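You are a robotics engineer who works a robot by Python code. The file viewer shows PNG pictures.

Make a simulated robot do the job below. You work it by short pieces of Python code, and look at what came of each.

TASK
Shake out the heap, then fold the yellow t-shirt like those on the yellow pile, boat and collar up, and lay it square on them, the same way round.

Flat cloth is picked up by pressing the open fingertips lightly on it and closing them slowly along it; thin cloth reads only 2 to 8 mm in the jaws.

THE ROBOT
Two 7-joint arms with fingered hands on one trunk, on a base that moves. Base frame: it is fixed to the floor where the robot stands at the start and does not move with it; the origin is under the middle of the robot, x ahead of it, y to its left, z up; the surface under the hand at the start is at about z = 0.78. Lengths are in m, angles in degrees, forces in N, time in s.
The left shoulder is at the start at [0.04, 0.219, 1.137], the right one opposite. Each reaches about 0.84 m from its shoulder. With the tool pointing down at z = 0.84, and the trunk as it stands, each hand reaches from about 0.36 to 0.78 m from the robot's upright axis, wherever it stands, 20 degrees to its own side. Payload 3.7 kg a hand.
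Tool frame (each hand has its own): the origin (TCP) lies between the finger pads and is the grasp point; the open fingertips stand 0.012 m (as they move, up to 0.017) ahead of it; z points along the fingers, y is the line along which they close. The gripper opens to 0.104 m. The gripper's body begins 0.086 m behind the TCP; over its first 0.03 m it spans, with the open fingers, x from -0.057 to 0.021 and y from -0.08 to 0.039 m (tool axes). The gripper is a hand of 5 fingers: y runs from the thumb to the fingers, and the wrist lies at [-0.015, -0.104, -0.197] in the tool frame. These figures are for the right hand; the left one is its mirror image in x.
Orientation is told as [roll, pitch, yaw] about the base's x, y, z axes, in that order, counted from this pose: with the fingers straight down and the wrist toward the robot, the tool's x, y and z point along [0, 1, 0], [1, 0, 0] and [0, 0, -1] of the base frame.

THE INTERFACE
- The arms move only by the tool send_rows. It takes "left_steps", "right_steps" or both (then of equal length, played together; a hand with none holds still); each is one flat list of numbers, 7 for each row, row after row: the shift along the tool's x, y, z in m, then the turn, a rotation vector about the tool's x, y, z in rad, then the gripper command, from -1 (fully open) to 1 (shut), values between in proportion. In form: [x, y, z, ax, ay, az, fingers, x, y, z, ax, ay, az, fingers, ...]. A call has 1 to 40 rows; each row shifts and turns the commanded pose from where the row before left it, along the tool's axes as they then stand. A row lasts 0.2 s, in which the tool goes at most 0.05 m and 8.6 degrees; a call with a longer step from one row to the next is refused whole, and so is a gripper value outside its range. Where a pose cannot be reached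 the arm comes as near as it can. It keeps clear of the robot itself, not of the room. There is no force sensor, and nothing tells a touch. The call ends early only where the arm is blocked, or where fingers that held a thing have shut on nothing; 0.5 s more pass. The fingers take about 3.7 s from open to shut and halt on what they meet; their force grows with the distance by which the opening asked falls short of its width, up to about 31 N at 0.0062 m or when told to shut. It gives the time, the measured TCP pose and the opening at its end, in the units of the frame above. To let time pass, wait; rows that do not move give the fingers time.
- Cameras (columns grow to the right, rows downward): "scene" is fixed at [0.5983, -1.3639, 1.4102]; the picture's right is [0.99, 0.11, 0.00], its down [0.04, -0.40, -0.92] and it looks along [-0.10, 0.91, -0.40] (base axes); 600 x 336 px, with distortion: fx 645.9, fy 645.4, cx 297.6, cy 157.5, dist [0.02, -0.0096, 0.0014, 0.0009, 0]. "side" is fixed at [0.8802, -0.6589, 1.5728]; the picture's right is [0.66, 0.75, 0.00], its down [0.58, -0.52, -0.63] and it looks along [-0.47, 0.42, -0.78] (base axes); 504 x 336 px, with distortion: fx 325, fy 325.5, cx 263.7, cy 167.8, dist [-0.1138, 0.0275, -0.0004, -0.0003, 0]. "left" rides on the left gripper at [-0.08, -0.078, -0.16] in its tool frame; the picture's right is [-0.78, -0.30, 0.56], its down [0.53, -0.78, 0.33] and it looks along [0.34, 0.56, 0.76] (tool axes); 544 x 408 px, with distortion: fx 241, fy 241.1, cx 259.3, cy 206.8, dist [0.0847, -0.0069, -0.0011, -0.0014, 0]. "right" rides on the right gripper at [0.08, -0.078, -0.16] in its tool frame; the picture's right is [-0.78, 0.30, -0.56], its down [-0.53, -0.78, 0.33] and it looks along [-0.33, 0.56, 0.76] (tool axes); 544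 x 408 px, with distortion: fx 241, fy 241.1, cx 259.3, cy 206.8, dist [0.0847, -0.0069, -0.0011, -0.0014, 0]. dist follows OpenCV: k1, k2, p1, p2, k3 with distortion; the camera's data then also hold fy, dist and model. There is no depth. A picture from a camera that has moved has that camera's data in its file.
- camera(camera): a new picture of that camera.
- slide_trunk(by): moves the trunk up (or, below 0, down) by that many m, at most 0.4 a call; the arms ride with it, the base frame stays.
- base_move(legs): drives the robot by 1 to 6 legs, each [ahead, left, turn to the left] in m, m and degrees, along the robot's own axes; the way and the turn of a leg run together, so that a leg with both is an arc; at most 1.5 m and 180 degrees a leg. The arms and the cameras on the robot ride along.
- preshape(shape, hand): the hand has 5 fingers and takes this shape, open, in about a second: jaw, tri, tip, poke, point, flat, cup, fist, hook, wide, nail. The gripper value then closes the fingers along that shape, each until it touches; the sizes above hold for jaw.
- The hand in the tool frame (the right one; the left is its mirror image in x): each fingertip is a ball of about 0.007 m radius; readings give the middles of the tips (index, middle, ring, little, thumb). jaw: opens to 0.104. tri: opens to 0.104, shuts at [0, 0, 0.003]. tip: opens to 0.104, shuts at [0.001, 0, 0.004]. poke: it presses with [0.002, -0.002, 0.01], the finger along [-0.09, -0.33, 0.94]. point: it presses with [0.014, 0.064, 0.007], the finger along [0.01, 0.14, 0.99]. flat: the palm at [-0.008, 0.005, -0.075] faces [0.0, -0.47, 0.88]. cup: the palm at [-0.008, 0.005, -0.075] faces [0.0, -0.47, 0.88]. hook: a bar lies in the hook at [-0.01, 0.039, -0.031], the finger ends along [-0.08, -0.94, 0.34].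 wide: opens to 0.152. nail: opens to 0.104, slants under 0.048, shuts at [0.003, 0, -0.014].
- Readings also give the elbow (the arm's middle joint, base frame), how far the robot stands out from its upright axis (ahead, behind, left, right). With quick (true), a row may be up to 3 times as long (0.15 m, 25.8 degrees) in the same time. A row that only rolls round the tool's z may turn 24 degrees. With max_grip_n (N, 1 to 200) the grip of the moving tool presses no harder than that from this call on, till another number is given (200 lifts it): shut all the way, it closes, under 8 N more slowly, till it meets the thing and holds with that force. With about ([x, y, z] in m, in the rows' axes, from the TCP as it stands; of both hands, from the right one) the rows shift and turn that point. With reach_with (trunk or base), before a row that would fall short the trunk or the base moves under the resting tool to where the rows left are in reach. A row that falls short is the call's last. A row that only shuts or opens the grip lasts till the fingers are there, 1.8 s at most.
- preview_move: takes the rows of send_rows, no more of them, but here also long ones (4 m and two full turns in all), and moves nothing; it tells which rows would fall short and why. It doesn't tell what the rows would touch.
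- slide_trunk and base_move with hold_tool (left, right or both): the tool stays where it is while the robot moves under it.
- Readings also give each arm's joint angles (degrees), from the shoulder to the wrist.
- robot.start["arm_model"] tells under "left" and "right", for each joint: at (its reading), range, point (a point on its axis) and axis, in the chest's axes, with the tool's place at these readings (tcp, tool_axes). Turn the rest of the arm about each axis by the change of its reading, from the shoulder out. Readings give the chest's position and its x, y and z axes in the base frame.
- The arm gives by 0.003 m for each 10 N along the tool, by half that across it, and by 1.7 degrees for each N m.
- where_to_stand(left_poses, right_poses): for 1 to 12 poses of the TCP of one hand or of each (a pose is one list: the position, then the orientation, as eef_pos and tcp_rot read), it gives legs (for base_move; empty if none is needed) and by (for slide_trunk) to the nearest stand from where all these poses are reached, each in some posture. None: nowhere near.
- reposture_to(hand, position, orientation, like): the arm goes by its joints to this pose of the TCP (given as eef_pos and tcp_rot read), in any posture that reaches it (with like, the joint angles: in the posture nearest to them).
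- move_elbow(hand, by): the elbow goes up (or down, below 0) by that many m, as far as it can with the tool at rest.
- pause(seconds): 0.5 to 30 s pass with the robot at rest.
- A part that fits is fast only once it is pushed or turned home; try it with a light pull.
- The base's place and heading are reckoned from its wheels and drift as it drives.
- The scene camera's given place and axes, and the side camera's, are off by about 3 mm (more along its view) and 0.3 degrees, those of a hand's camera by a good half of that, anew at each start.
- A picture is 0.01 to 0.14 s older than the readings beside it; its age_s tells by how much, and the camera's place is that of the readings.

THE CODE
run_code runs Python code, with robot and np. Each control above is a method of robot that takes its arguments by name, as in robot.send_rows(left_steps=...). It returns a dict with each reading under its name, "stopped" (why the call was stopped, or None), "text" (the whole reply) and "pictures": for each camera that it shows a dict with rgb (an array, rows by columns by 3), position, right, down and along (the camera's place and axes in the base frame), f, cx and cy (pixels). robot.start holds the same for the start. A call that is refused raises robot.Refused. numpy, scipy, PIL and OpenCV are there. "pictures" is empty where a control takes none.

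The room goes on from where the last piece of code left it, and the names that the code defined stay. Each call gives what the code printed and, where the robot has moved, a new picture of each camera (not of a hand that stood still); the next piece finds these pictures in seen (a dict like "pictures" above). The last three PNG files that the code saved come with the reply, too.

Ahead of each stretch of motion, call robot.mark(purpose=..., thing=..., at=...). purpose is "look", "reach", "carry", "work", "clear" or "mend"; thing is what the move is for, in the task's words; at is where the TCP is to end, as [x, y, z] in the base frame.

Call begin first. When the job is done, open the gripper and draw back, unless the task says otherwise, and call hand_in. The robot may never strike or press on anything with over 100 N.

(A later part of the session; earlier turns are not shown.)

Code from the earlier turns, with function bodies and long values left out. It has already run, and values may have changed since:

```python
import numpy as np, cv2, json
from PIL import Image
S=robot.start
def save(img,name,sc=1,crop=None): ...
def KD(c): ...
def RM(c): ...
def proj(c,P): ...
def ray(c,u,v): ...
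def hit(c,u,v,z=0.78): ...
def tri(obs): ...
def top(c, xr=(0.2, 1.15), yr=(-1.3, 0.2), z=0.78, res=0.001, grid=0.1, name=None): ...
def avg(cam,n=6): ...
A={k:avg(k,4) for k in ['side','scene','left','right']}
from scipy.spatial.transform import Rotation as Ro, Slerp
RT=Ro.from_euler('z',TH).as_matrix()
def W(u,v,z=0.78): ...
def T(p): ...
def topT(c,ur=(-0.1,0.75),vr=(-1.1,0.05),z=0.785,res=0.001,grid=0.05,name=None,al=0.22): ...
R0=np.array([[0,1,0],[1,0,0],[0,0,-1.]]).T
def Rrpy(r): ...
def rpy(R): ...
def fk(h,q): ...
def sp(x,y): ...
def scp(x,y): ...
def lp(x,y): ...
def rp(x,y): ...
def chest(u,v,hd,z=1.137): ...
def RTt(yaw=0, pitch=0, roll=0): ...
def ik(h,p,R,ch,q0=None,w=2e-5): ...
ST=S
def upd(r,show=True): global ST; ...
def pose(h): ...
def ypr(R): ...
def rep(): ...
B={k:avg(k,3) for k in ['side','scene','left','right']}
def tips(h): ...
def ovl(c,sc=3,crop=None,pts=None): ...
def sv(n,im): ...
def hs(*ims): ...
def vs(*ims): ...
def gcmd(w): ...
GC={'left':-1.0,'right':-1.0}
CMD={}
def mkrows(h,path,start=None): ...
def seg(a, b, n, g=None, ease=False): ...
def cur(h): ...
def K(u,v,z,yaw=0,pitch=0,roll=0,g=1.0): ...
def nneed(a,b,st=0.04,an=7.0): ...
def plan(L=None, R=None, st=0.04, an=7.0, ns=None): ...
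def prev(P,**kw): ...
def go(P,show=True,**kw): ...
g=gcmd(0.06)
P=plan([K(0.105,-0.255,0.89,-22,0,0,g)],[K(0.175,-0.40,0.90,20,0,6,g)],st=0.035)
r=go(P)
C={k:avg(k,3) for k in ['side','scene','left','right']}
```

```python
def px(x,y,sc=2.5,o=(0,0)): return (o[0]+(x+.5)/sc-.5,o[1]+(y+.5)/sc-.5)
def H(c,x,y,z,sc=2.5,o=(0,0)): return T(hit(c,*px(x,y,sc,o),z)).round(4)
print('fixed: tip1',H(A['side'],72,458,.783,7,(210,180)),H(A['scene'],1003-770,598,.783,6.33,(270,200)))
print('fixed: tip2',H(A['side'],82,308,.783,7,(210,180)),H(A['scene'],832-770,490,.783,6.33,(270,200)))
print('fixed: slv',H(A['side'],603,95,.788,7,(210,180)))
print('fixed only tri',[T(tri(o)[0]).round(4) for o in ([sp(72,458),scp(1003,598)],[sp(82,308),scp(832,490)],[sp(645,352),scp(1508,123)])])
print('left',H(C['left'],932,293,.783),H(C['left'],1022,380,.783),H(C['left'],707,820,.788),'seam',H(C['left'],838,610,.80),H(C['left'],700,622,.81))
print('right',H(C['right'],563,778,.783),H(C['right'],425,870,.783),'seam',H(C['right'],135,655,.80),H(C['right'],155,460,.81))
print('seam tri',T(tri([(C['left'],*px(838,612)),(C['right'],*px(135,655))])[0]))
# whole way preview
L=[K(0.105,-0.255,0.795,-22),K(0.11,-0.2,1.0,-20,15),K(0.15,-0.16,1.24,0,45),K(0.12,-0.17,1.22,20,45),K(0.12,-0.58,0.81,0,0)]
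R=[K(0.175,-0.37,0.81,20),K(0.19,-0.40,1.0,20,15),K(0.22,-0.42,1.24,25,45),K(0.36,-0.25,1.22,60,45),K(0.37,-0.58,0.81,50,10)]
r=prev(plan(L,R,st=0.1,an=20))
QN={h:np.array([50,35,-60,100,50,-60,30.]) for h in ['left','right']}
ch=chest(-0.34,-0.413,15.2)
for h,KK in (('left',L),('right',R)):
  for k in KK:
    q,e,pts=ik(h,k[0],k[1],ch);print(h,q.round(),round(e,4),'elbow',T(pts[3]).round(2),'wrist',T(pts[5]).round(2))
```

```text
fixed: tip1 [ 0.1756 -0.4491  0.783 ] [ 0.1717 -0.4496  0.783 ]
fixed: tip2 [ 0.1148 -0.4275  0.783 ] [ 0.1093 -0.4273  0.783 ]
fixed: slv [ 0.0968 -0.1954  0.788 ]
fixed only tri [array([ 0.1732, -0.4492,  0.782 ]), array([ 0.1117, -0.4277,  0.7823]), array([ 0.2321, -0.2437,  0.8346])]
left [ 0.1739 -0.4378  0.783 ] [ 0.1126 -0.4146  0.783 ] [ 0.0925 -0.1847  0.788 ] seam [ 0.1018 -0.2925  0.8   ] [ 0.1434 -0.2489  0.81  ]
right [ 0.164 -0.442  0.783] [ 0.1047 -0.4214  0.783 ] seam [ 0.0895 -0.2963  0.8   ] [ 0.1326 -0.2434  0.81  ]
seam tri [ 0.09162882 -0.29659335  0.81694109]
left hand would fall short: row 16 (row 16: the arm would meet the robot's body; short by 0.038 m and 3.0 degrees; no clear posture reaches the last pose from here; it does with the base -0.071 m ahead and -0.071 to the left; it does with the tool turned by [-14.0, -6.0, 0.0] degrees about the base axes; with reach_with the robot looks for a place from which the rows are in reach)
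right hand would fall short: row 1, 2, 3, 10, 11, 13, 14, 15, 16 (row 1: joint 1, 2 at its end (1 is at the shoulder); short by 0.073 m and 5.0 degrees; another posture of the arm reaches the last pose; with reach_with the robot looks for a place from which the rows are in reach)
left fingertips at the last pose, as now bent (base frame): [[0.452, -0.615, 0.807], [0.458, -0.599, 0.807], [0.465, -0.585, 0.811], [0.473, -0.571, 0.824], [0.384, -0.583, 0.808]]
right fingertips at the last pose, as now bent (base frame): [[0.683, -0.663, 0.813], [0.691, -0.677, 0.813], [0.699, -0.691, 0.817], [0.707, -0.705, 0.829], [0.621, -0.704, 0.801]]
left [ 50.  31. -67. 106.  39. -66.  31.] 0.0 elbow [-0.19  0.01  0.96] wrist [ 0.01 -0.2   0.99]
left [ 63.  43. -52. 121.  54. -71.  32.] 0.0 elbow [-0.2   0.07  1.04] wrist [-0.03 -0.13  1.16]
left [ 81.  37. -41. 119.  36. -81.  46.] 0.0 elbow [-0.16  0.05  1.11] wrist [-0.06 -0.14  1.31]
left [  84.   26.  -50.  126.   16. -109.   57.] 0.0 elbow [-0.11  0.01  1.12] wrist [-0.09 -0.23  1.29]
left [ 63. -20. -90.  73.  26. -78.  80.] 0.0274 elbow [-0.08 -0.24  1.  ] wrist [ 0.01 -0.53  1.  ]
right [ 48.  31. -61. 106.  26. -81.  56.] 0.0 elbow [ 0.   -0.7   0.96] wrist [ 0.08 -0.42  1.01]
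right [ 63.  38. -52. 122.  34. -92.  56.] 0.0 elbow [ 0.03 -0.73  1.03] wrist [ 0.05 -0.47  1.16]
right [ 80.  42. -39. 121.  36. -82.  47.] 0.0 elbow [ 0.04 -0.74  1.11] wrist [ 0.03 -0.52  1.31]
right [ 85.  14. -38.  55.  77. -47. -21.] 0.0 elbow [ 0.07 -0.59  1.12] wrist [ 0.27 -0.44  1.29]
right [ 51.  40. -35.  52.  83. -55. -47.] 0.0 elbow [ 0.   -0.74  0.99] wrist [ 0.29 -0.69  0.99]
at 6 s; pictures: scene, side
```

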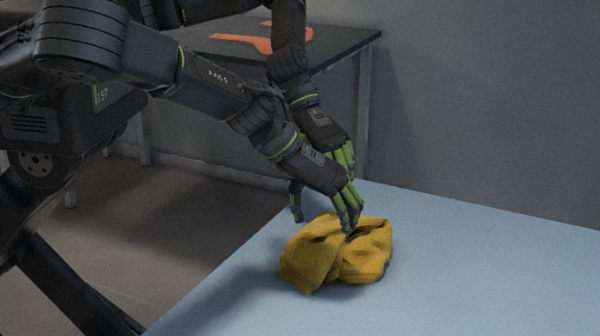

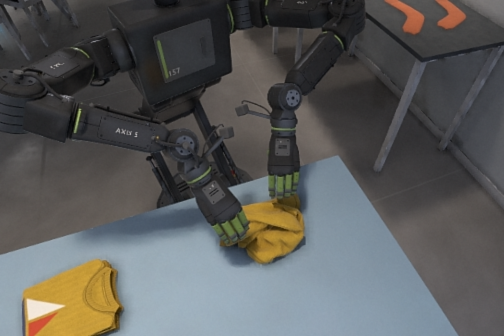

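```python
def dens(pl,n=30):
    pl=np.array(pl,float); return np.vstack([np.linspace(a,b,n) for a,b in zip(pl[:-1],pl[1:])])
def curve(f1,pl1,f2,pl2):
    D=dens(pl2,12)
    for p in pl1:
        best=min(((sum(tri([f1(*p),f2(*q)])[1]),i) for i,q in enumerate(D)))
        print(p,D[best[1]].round(),T(tri([f1(*p),f2(*D[best[1]])])[0]).round(3),round(best[0],4))
curve(sp,[(115,462),(160,450),(200,428),(250,400),(300,372),(350,345),(402,318)],scp,[(1003,598),(1060,558),(1100,505),(1140,440),(1185,355),(1230,270),(1258,215)])
print('top fold edge')
curve(sp,[(200,255),(280,285),(350,300),(420,315),(520,335),(640,352)],scp,[(985,240),(1060,222),(1150,205),(1250,180),(1380,160),(1508,123)])
save(A['scene']['rgb'],'a.png',12,(272,205,402,300))
save(A['side']['rgb'],'b.png',14,(215,188,312,270))
```

```text
(115, 462) [1096.  510.] [ 0.193 -0.436  0.807] 0.0032
(160, 450) [1100.  505.] [ 0.187 -0.418  0.795] 0.0056
(200, 428) [1100.  505.] [ 0.178 -0.4    0.782] 0.004
(250, 400) [1096.  510.] [ 0.164 -0.376  0.762] 0.0018
(300, 372) [1078.  534.] [ 0.145 -0.349  0.732] 0.0
(350, 345) [1050.  565.] [ 0.122 -0.318  0.695] 0.0
(402, 318) [1214.  301.] [ 0.17  -0.314  0.797] 0.0
top fold edge
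(200, 255) [1033.  229.] [ 0.148 -0.385  0.852] 0.0006
(280, 285) [1150.  205.] [ 0.171 -0.362  0.854] 0.0
(350, 300) [1232.  185.] [ 0.186 -0.34   0.853] 0.0002
(420, 315) [1309.  171.] [ 0.199 -0.318  0.849] 0.0008
(520, 335) [1403.  153.] [ 0.215 -0.286  0.842] 0.0008
(640, 352) [1508.  123.] [ 0.233 -0.246  0.836] 0.003
at 6 s; pictures: a.png, b.png
```

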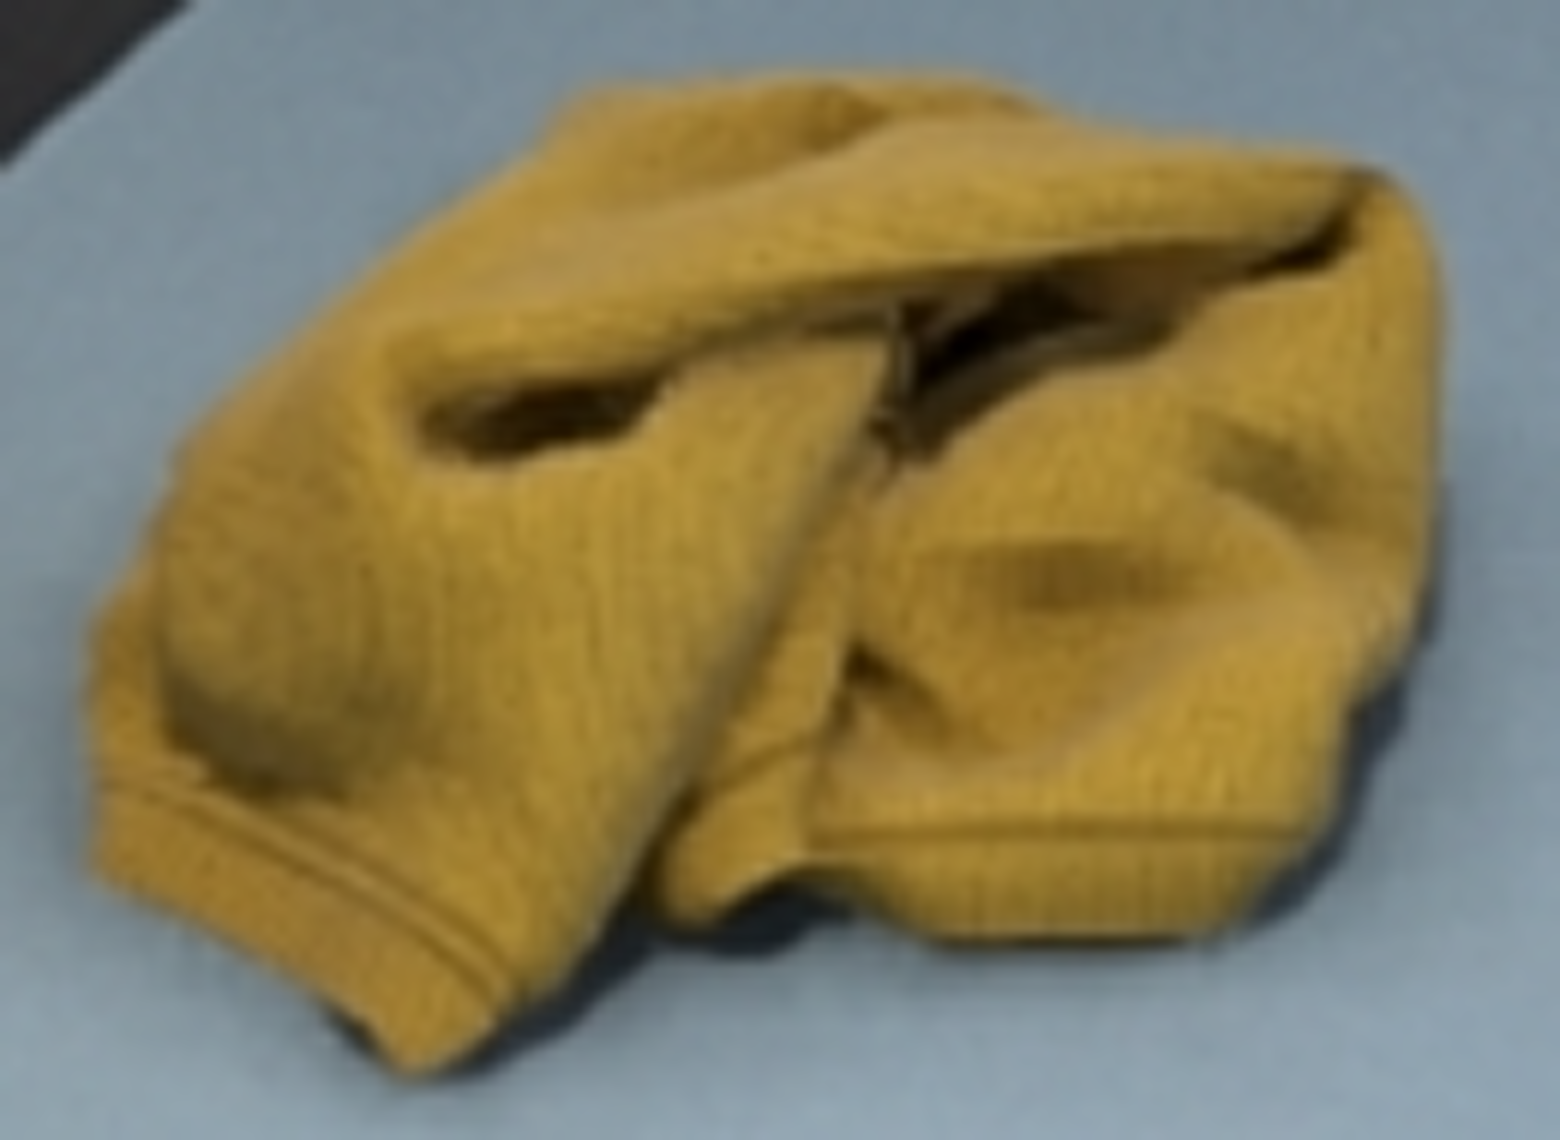

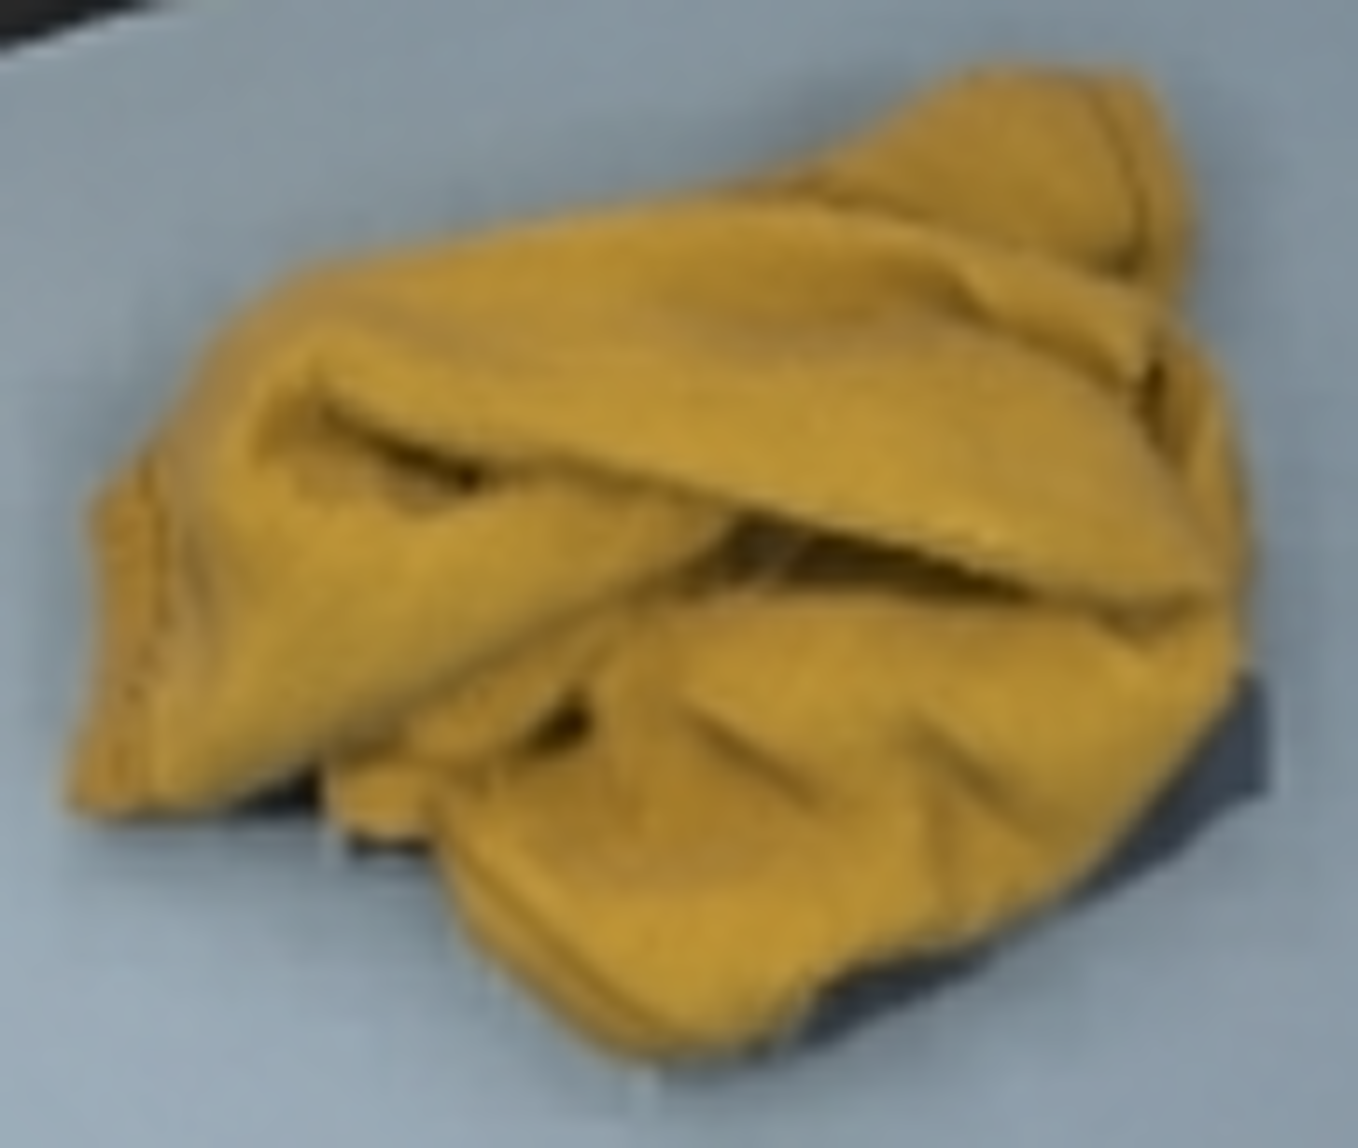

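```python
OFF={'left':np.array([0.0,0.012,0]),'right':np.array([-0.008,0.006,0])}  # told minus fixed, table axes
def cc(c,h):
    d=dict(c); d['position']=c['position']-RT@OFF[h]; return d
Lc,Rc=cc(C['left'],'left'),cc(C['right'],'right')
print(tri([(Lc,*px(838,612)),(Rc,*px(135,655))]),T(tri([(Lc,*px(838,612)),(Rc,*px(135,655))])[0]))
for z in (0.80,):
    ims=[topT(c,ur=(0.04,0.2),vr=(-0.42,-0.16),z=z,res=0.0003,grid=0.02) for c in (Lc,Rc,A['left'],A['side'])]
    sv('a.png',vs(hs(*ims[:2]),hs(*ims[2:])))
save(C['left']['rgb'],'b.png',8,(240,130,420,340))
```

```text
(array([ 0.49882983, -0.33120171,  0.80925439]), [0.0003, 0.0003]) [ 0.09742835 -0.30451208  0.80925439]
at 6 s; pictures: a.png, b.png
```

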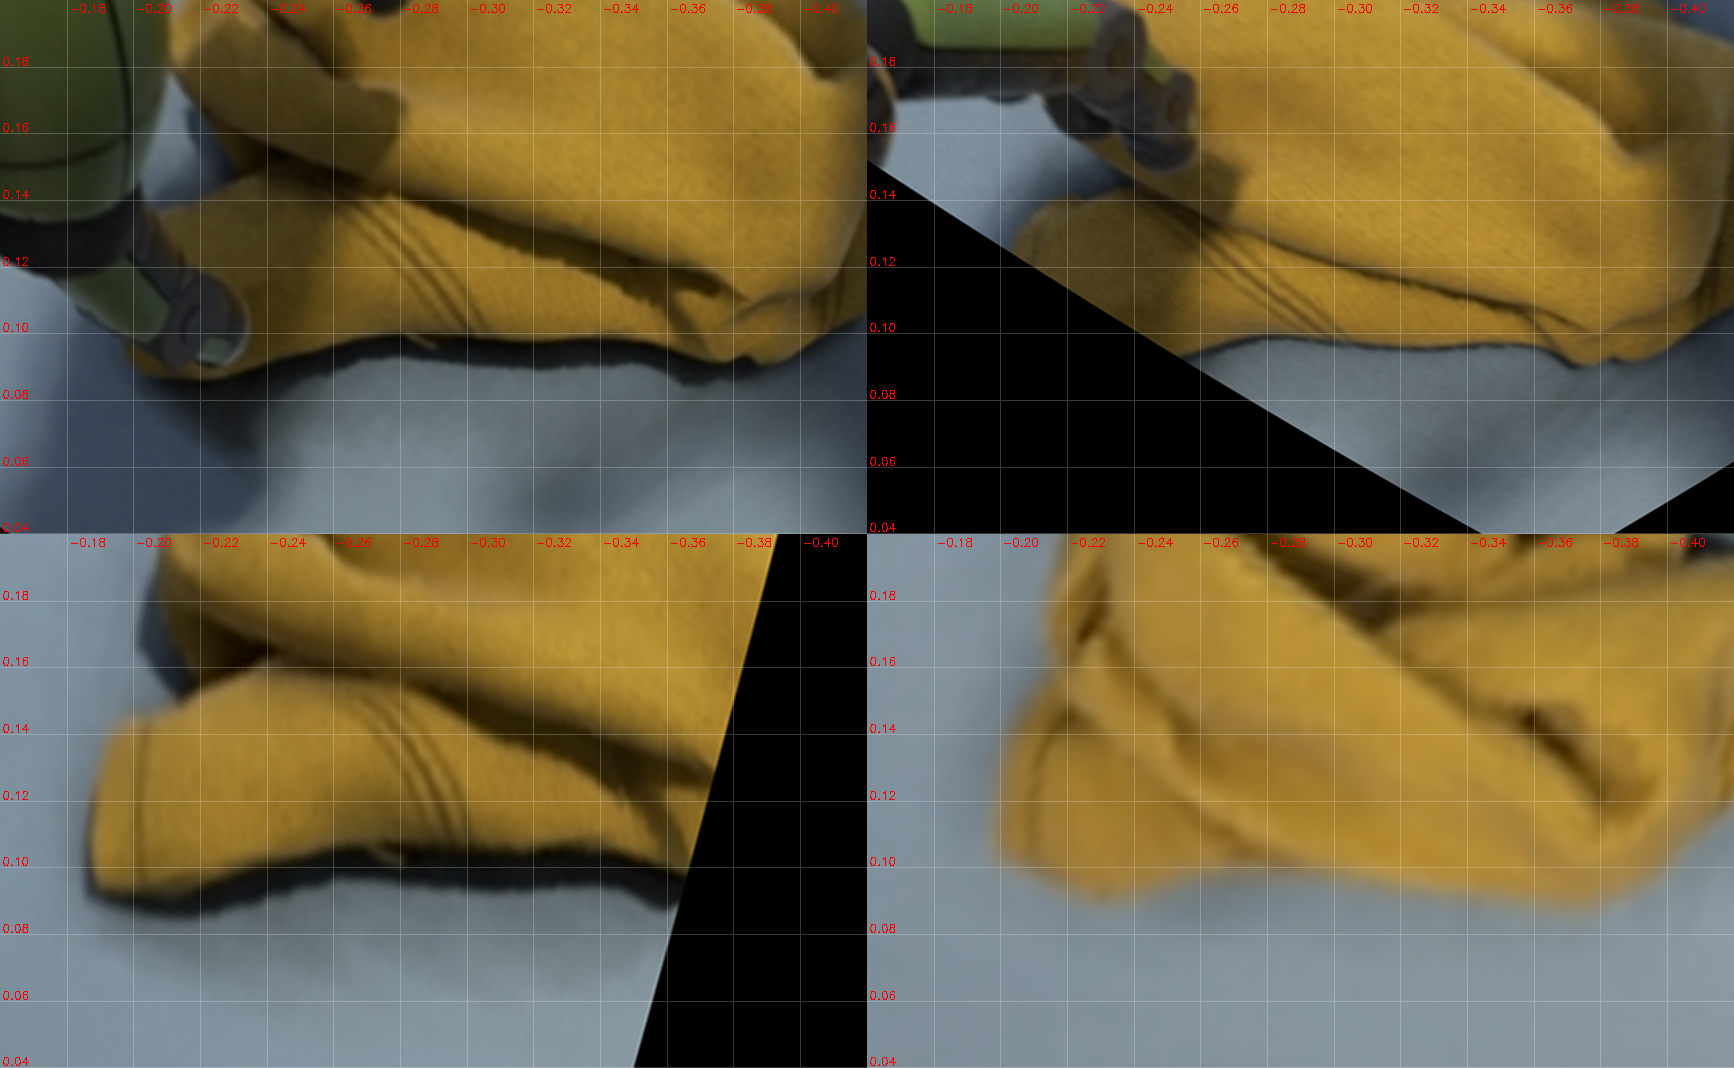

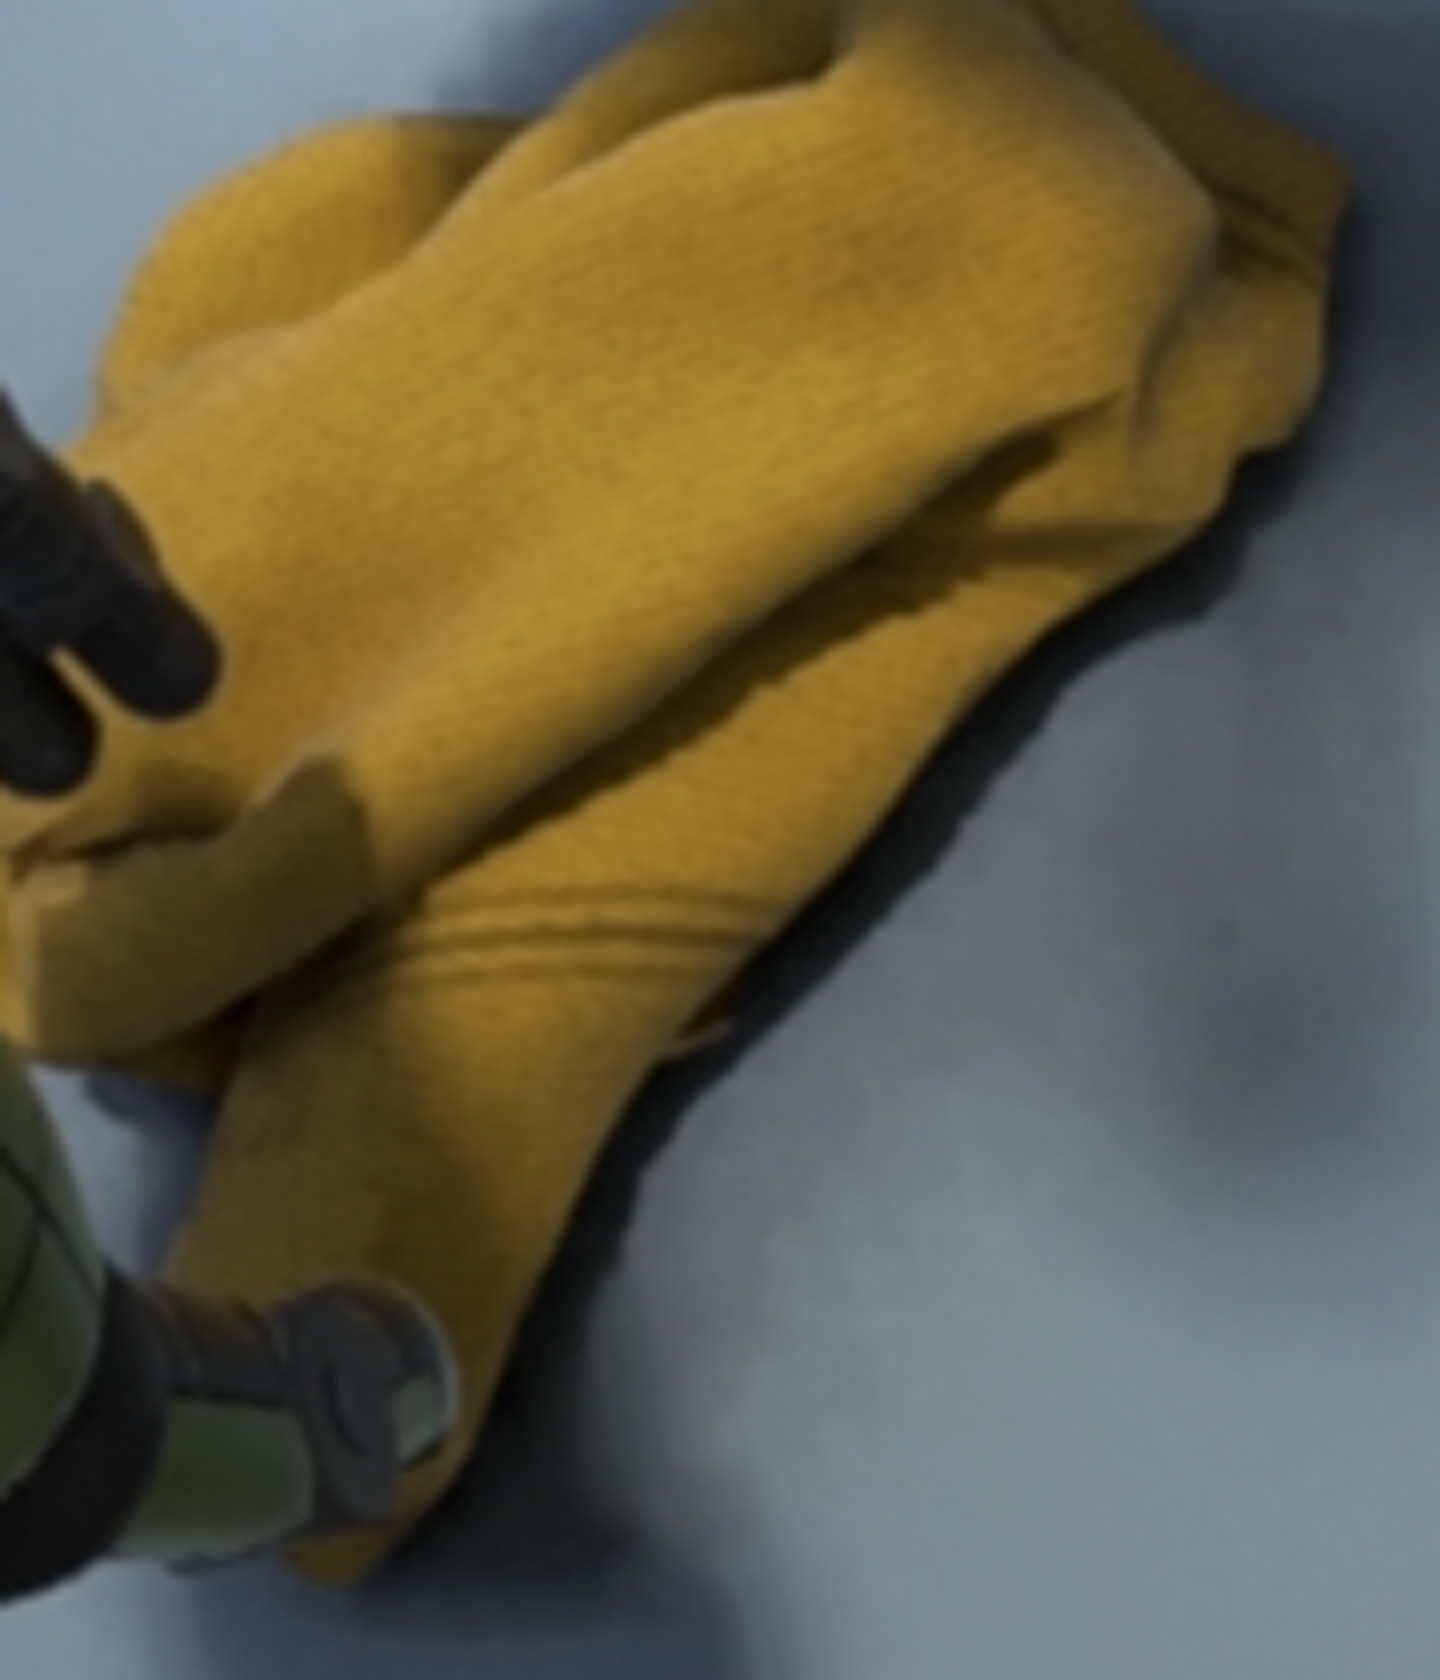

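```python
g=gcmd(0.04)
robot.mark(purpose='reach',thing='shoulder of the yellow t-shirt',at=W(0.098,-0.275,0.80).tolist())
P=plan([K(0.095,-0.272,0.84,-14,0,0,g),K(0.097,-0.275,0.800,-12,0,0,g),K(0.097,-0.275,0.800,-12,0,0,1.0)],ns=[3,4,7])
r=go(P)
print(ST['left_fingertips'])
```

```text
t 10.6 stopped None base [-0.34  -0.413] 15.2 chest z 1.1332
  left [ 0.0972 -0.2761  0.801 ] [-12.1  -0.   -0.4] w 0.0026 q [89.5, 26.5, -115.8, 110.2, -140.7, 52.0, -99.2] elb [-0.11  0.01  1.12]
  right [ 0.1759 -0.4014  0.9004] [20.2 -0.   6.1] w 0.0598 q [-62.2, 144.3, 47.2, 114.7, 56.7, -43.9, 93.5] elb [ 0.03 -0.72  1.25]
[[-0.0058, 0.0081, 0.0045], [0.0111, 0.0084, 0.0031], [0.028, 0.0042, 0.0002], [0.042, 0.0073, -0.0121], [0.0014, -0.0002, 0.0004]]
at 11 s; pictures: scene, left, side
```

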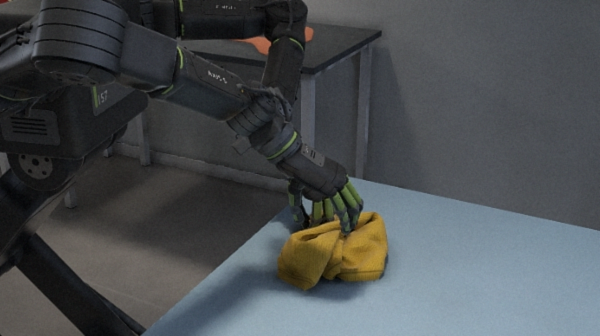

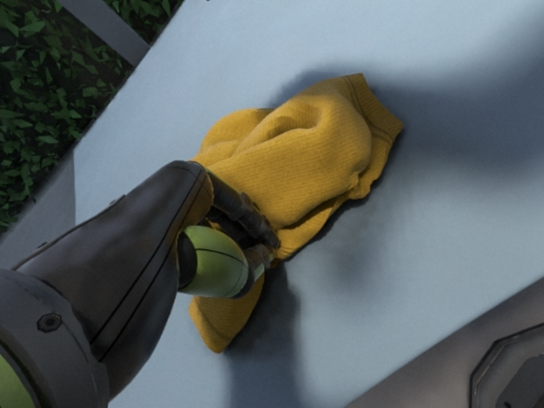

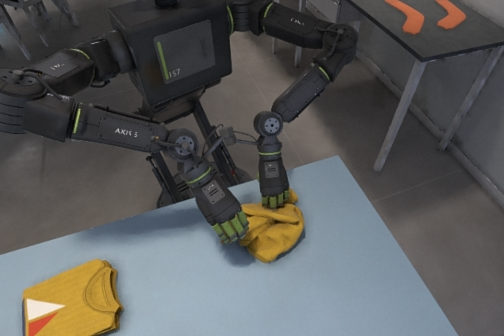

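```python
save(seen['left']['rgb'],'a.png',6,(180,170,360,360))
robot.mark(purpose='work',thing='shake out the heap',at=W(0.22,-0.2,1.27).tolist())
P=plan([K(0.10,-0.26,0.86,-12,0,0),K(0.15,-0.22,1.05,-12,15,0),K(0.22,-0.20,1.27,-12,40,0)],ns=[3,5,7])
prev(P)
r=go(P)
```

```text
every row is in reach
left fingertips at the last pose, as now bent (base frame): [[0.653, -0.286, 1.271], [0.663, -0.271, 1.272], [0.668, -0.256, 1.272], [0.67, -0.24, 1.282], [0.65, -0.276, 1.269]]
t 14.9 stopped None base [-0.34  -0.413] 15.2 chest z 1.1368
  left [ 0.2189 -0.1999  1.269 ] [-12.2  40.1   0.2] w 0.0013 q [124.5, 39.0, -96.2, 96.7, -114.4, 40.6, -127.0] elb [-0.2   0.04  1.28]
  right [ 0.176  -0.401   0.9004] [20.2 -0.   6.1] w 0.0598 q [-62.8, 144.3, 47.2, 114.6, 55.9, -43.9, 93.9] elb [ 0.04 -0.72  1.25]
at 15 s; pictures: scene, left, side, a.png
```

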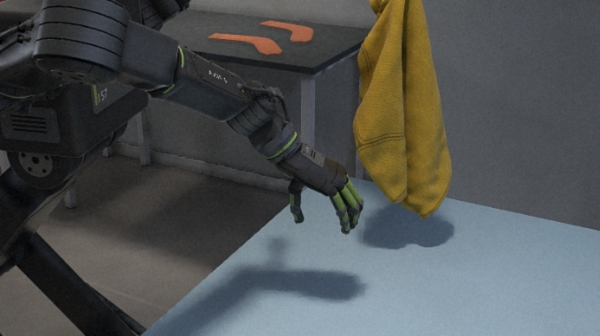

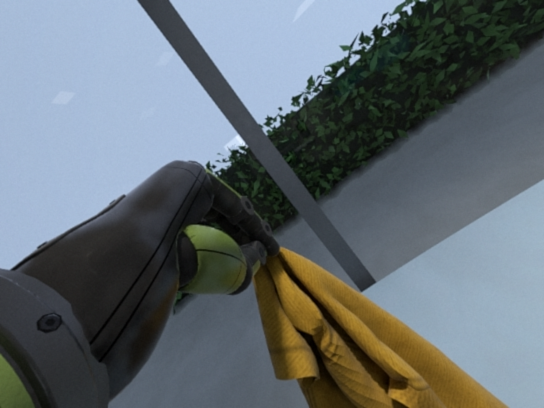

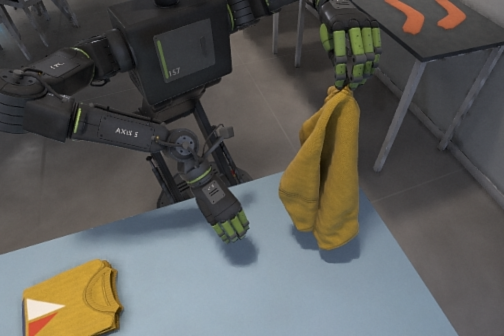

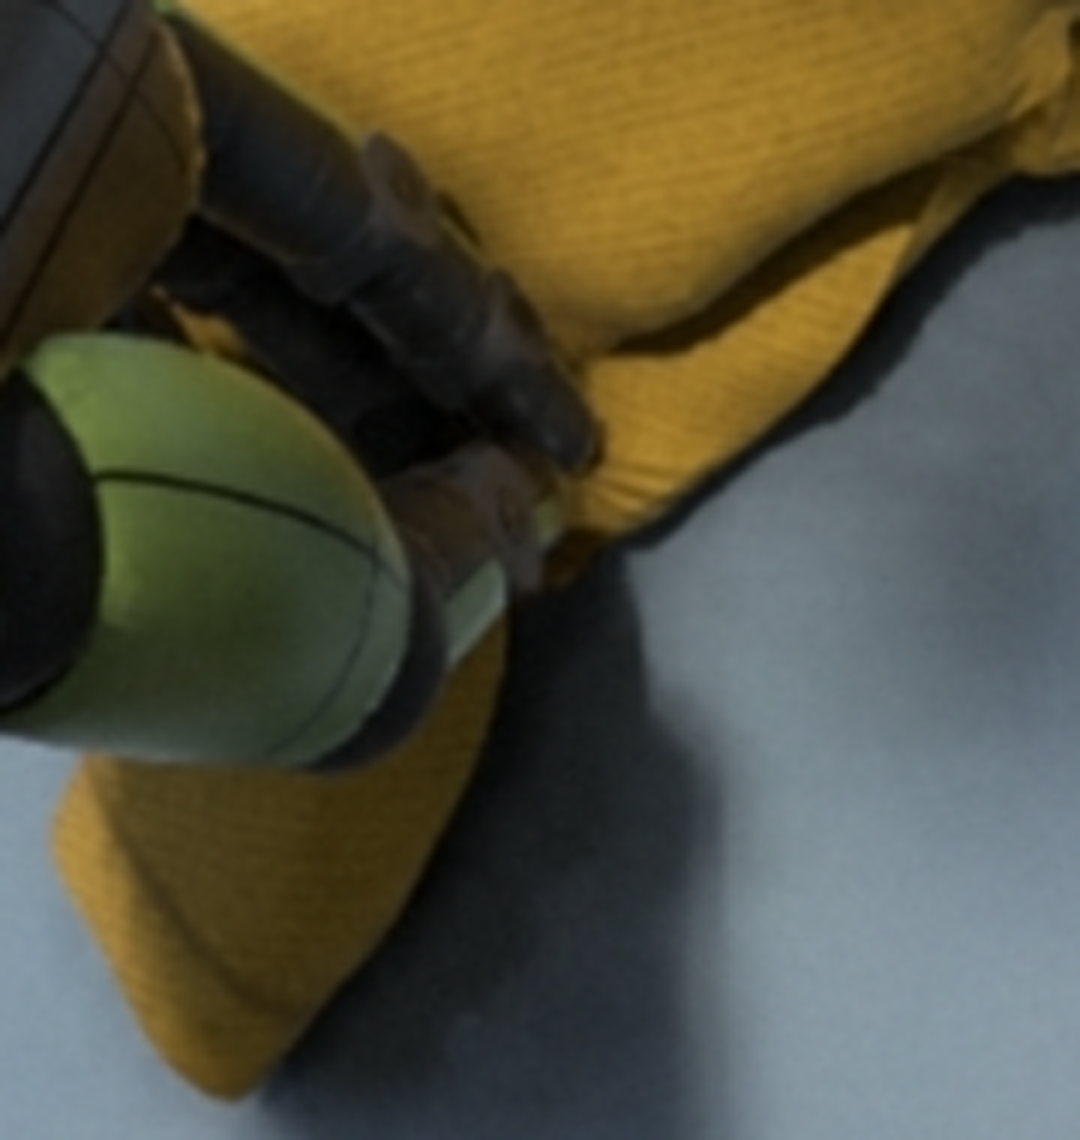

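```python
D={k:avg(k,3) for k in ['side','scene','left','right']}
print(robot.camera(camera='side')['left_gripper_width'])
sv('a.png',hs(ovl(D['scene'],5,(335,0,475,235)),ovl(D['side'],6,(260,65,380,260))))
sv('b.png',ovl(D['right'],2.5))
sv('c.png',ovl(D['left'],5,(200,210,520,408)))
```

```text
Traceback (most recent call last):
  File "code14", line 3, in <module>
    print(robot.camera(camera='side')['left_gripper_width'])
          ~~~~~~~~~~~~~~~~~~~~~~~~~~~^^^^^^^^^^^^^^^^^^^^^^
KeyError: 'left_gripper_width'
at 18 s; pictures: none, as the robot has not moved
```

```python
sv('a.png',hs(ovl(D['scene'],5,(335,0,475,235)),ovl(D['side'],6,(260,65,380,260))))
sv('b.png',ovl(D['right'],2.5))
sv('c.png',ovl(D['left'],5,(200,210,520,408)))
```

```text
at 18 s; pictures: a.png, b.png, c.png
```

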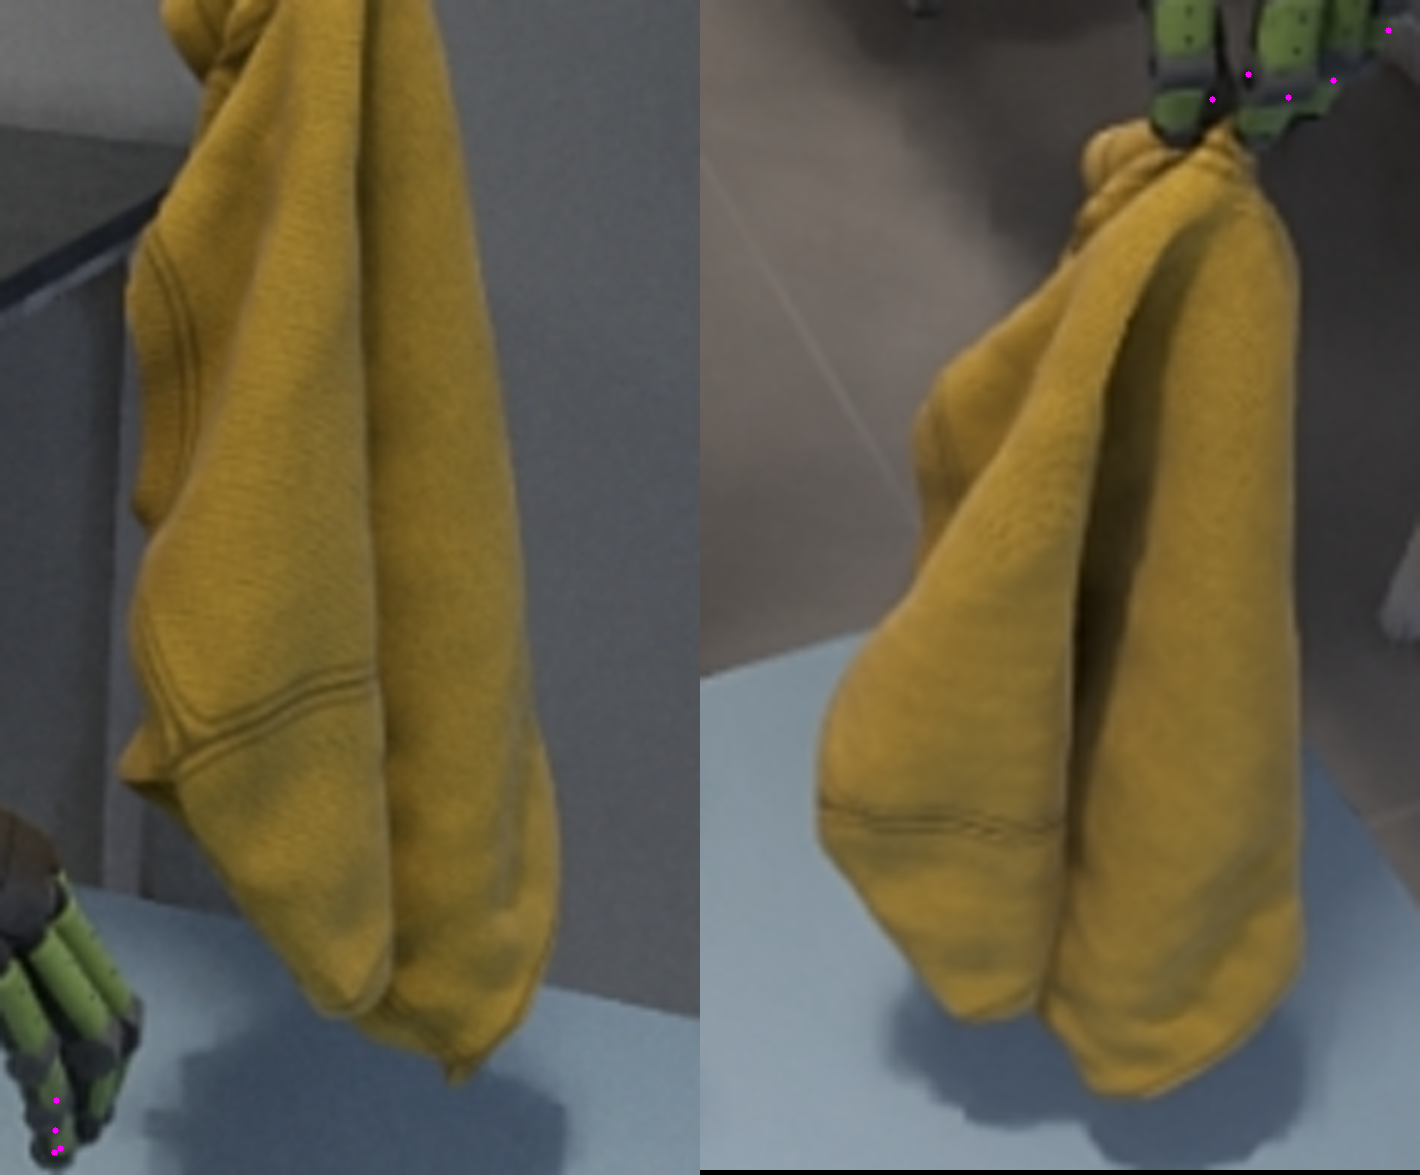

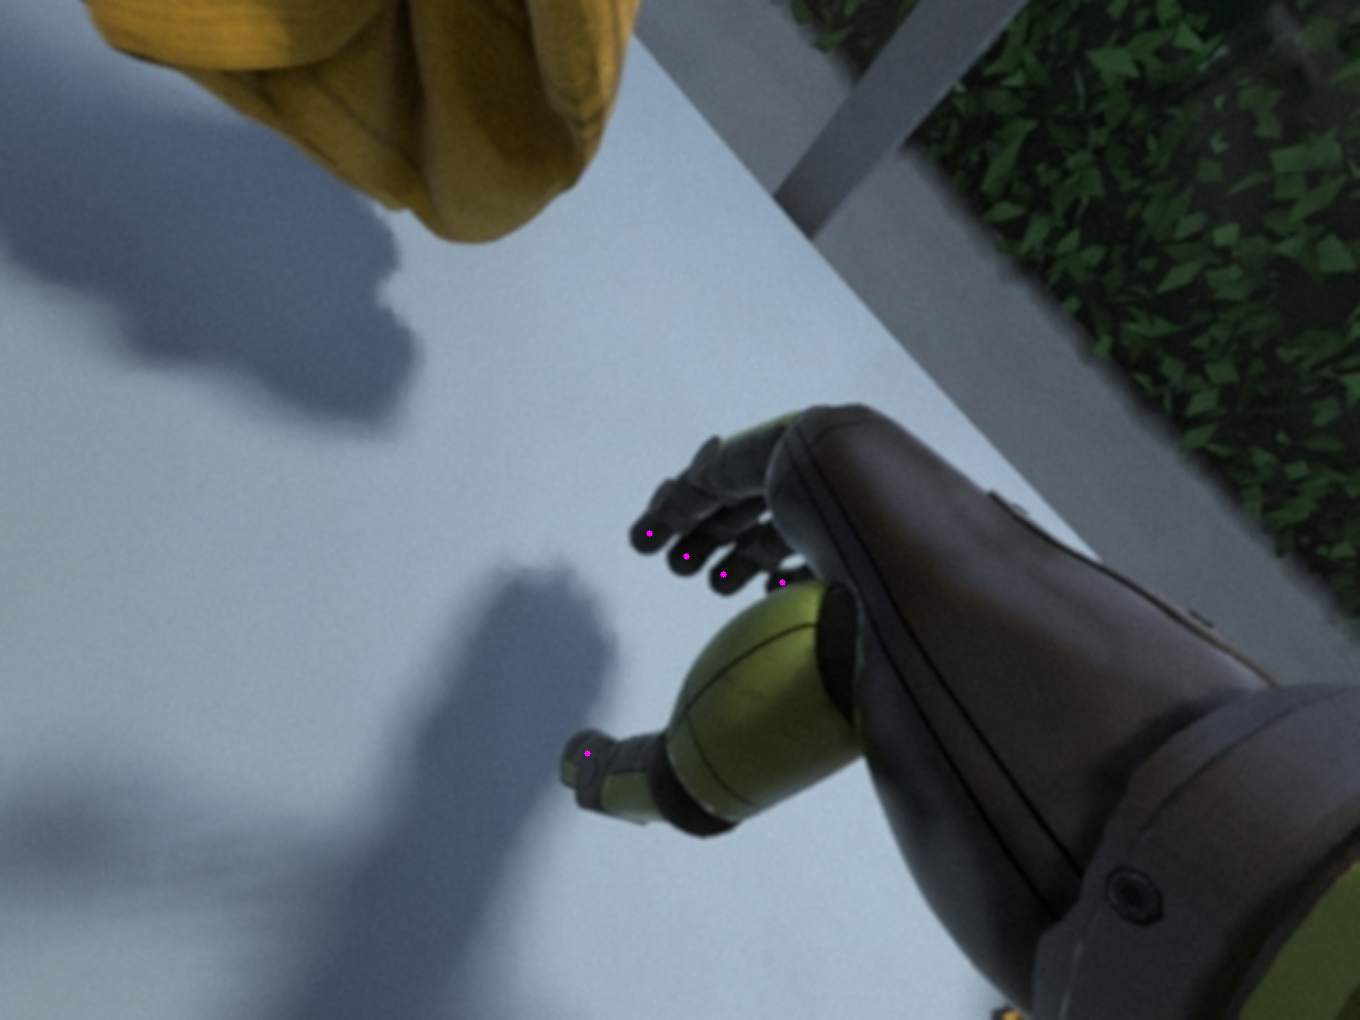

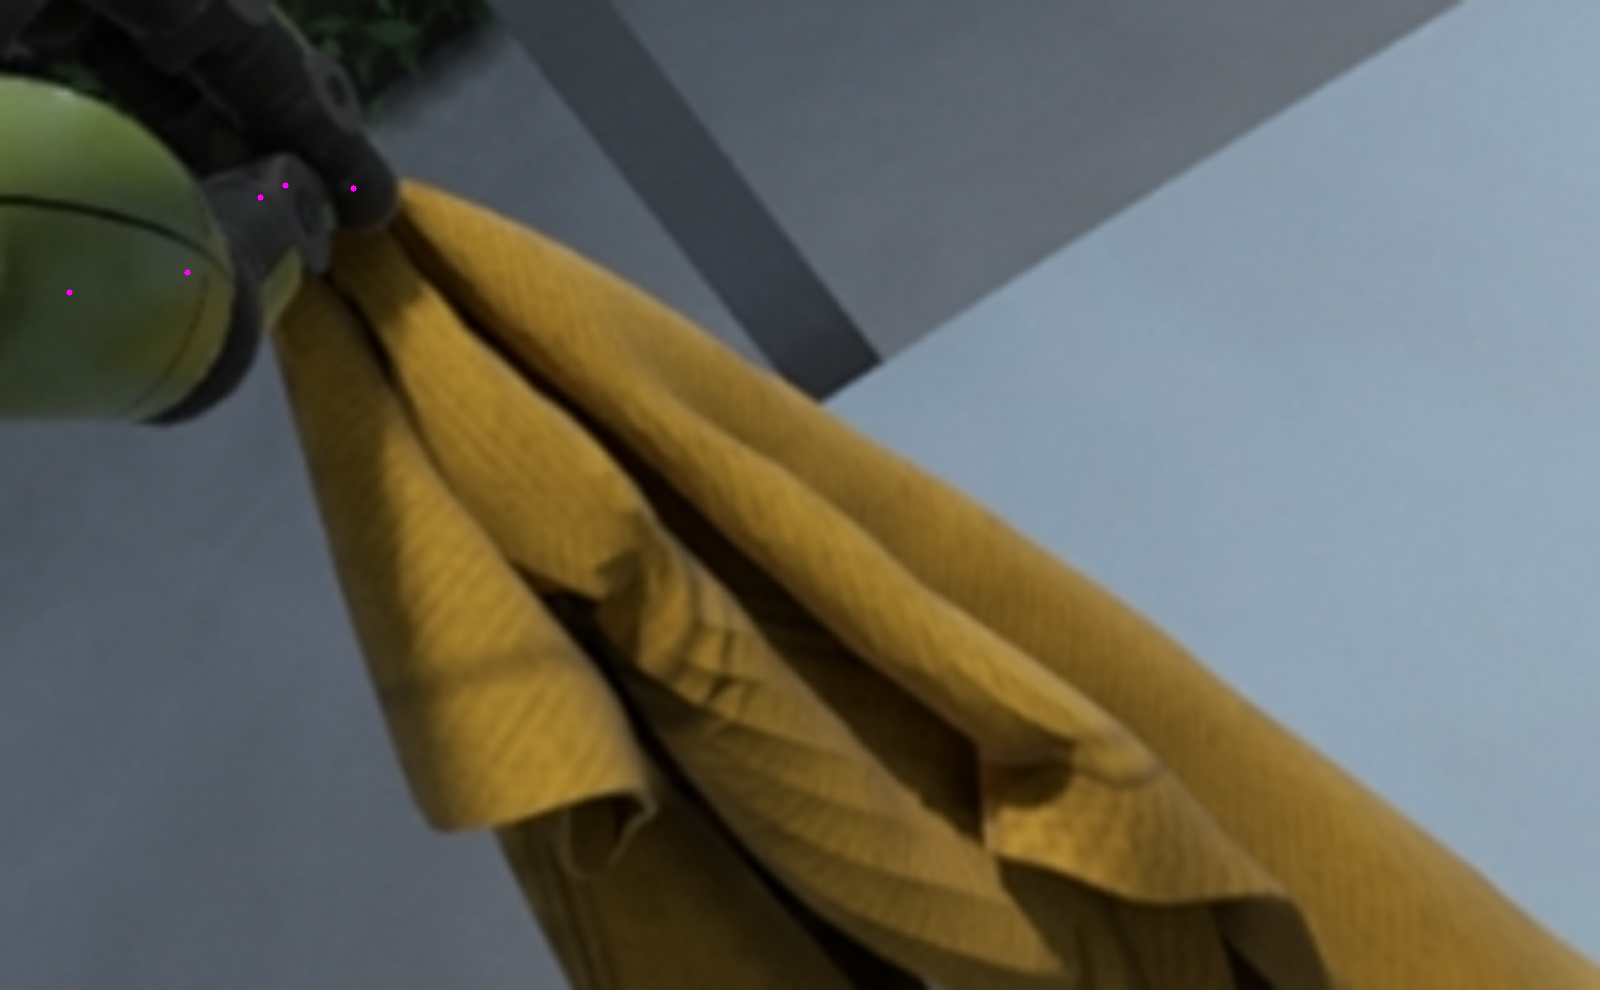

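```python
sd=lambda x,y:(D['side'],*px(x-700,y,6,(260,65)))
sc=lambda x,y:(D['scene'],*px(x,y,5,(335,0)))
curve(sd,[(820,800),(860,818),(900,823),(960,820),(1010,828),(1060,825)],sc,[(130,770),(175,748),(230,735),(280,705),(330,682),(378,678)])
for n,o in dict(cuff=[sd(975,1020),sc(345,1015)],collar=[sd(940,378),sc(150,228)],hem=[sd(1110,1093),sc(458,1083)],sh=[sd(880,630),sc(150,545)],sh2=[sd(825,700),sc(135,620)]).items():
    p,e=tri(o);print(n,T(p).round(3),e)
p,e=tri([sd(940,378),sc(150,228),(cc(D['left'],'left'),*px(1110,745,5,(200,210)))]);print(T(p),e)
```

```text
(820, 800) [195. 743.] [ 0.222 -0.307  0.997] 0.0002
(860, 818) [253. 721.] [ 0.239 -0.299  1.005] 0.0002
(900, 823) [294. 699.] [ 0.249 -0.289  1.011] 0.0002
(960, 820) [330. 682.] [ 0.255 -0.269  1.011] 0.0006
(1010, 828) [369. 679.] [ 0.263 -0.253  1.008] 0.0004
(1060, 825) [378. 678.] [ 0.262 -0.233  1.   ] 0.0034
cuff [ 0.267 -0.255  0.881] [0.0029, 0.0029]
collar [ 0.181 -0.257  1.152] [0.0022, 0.0022]
hem [ 0.296 -0.203  0.836] [0.004, 0.004]
sh [ 0.194 -0.276  1.05 ] [0.0024, 0.0024]
sh2 [ 0.2   -0.299  1.031] [0.0041, 0.0041]
[ 0.1818861  -0.25730069  1.15232071] [0.0022, 0.0024, 0.0004]
at 18 s; pictures: none, as the robot has not moved
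```

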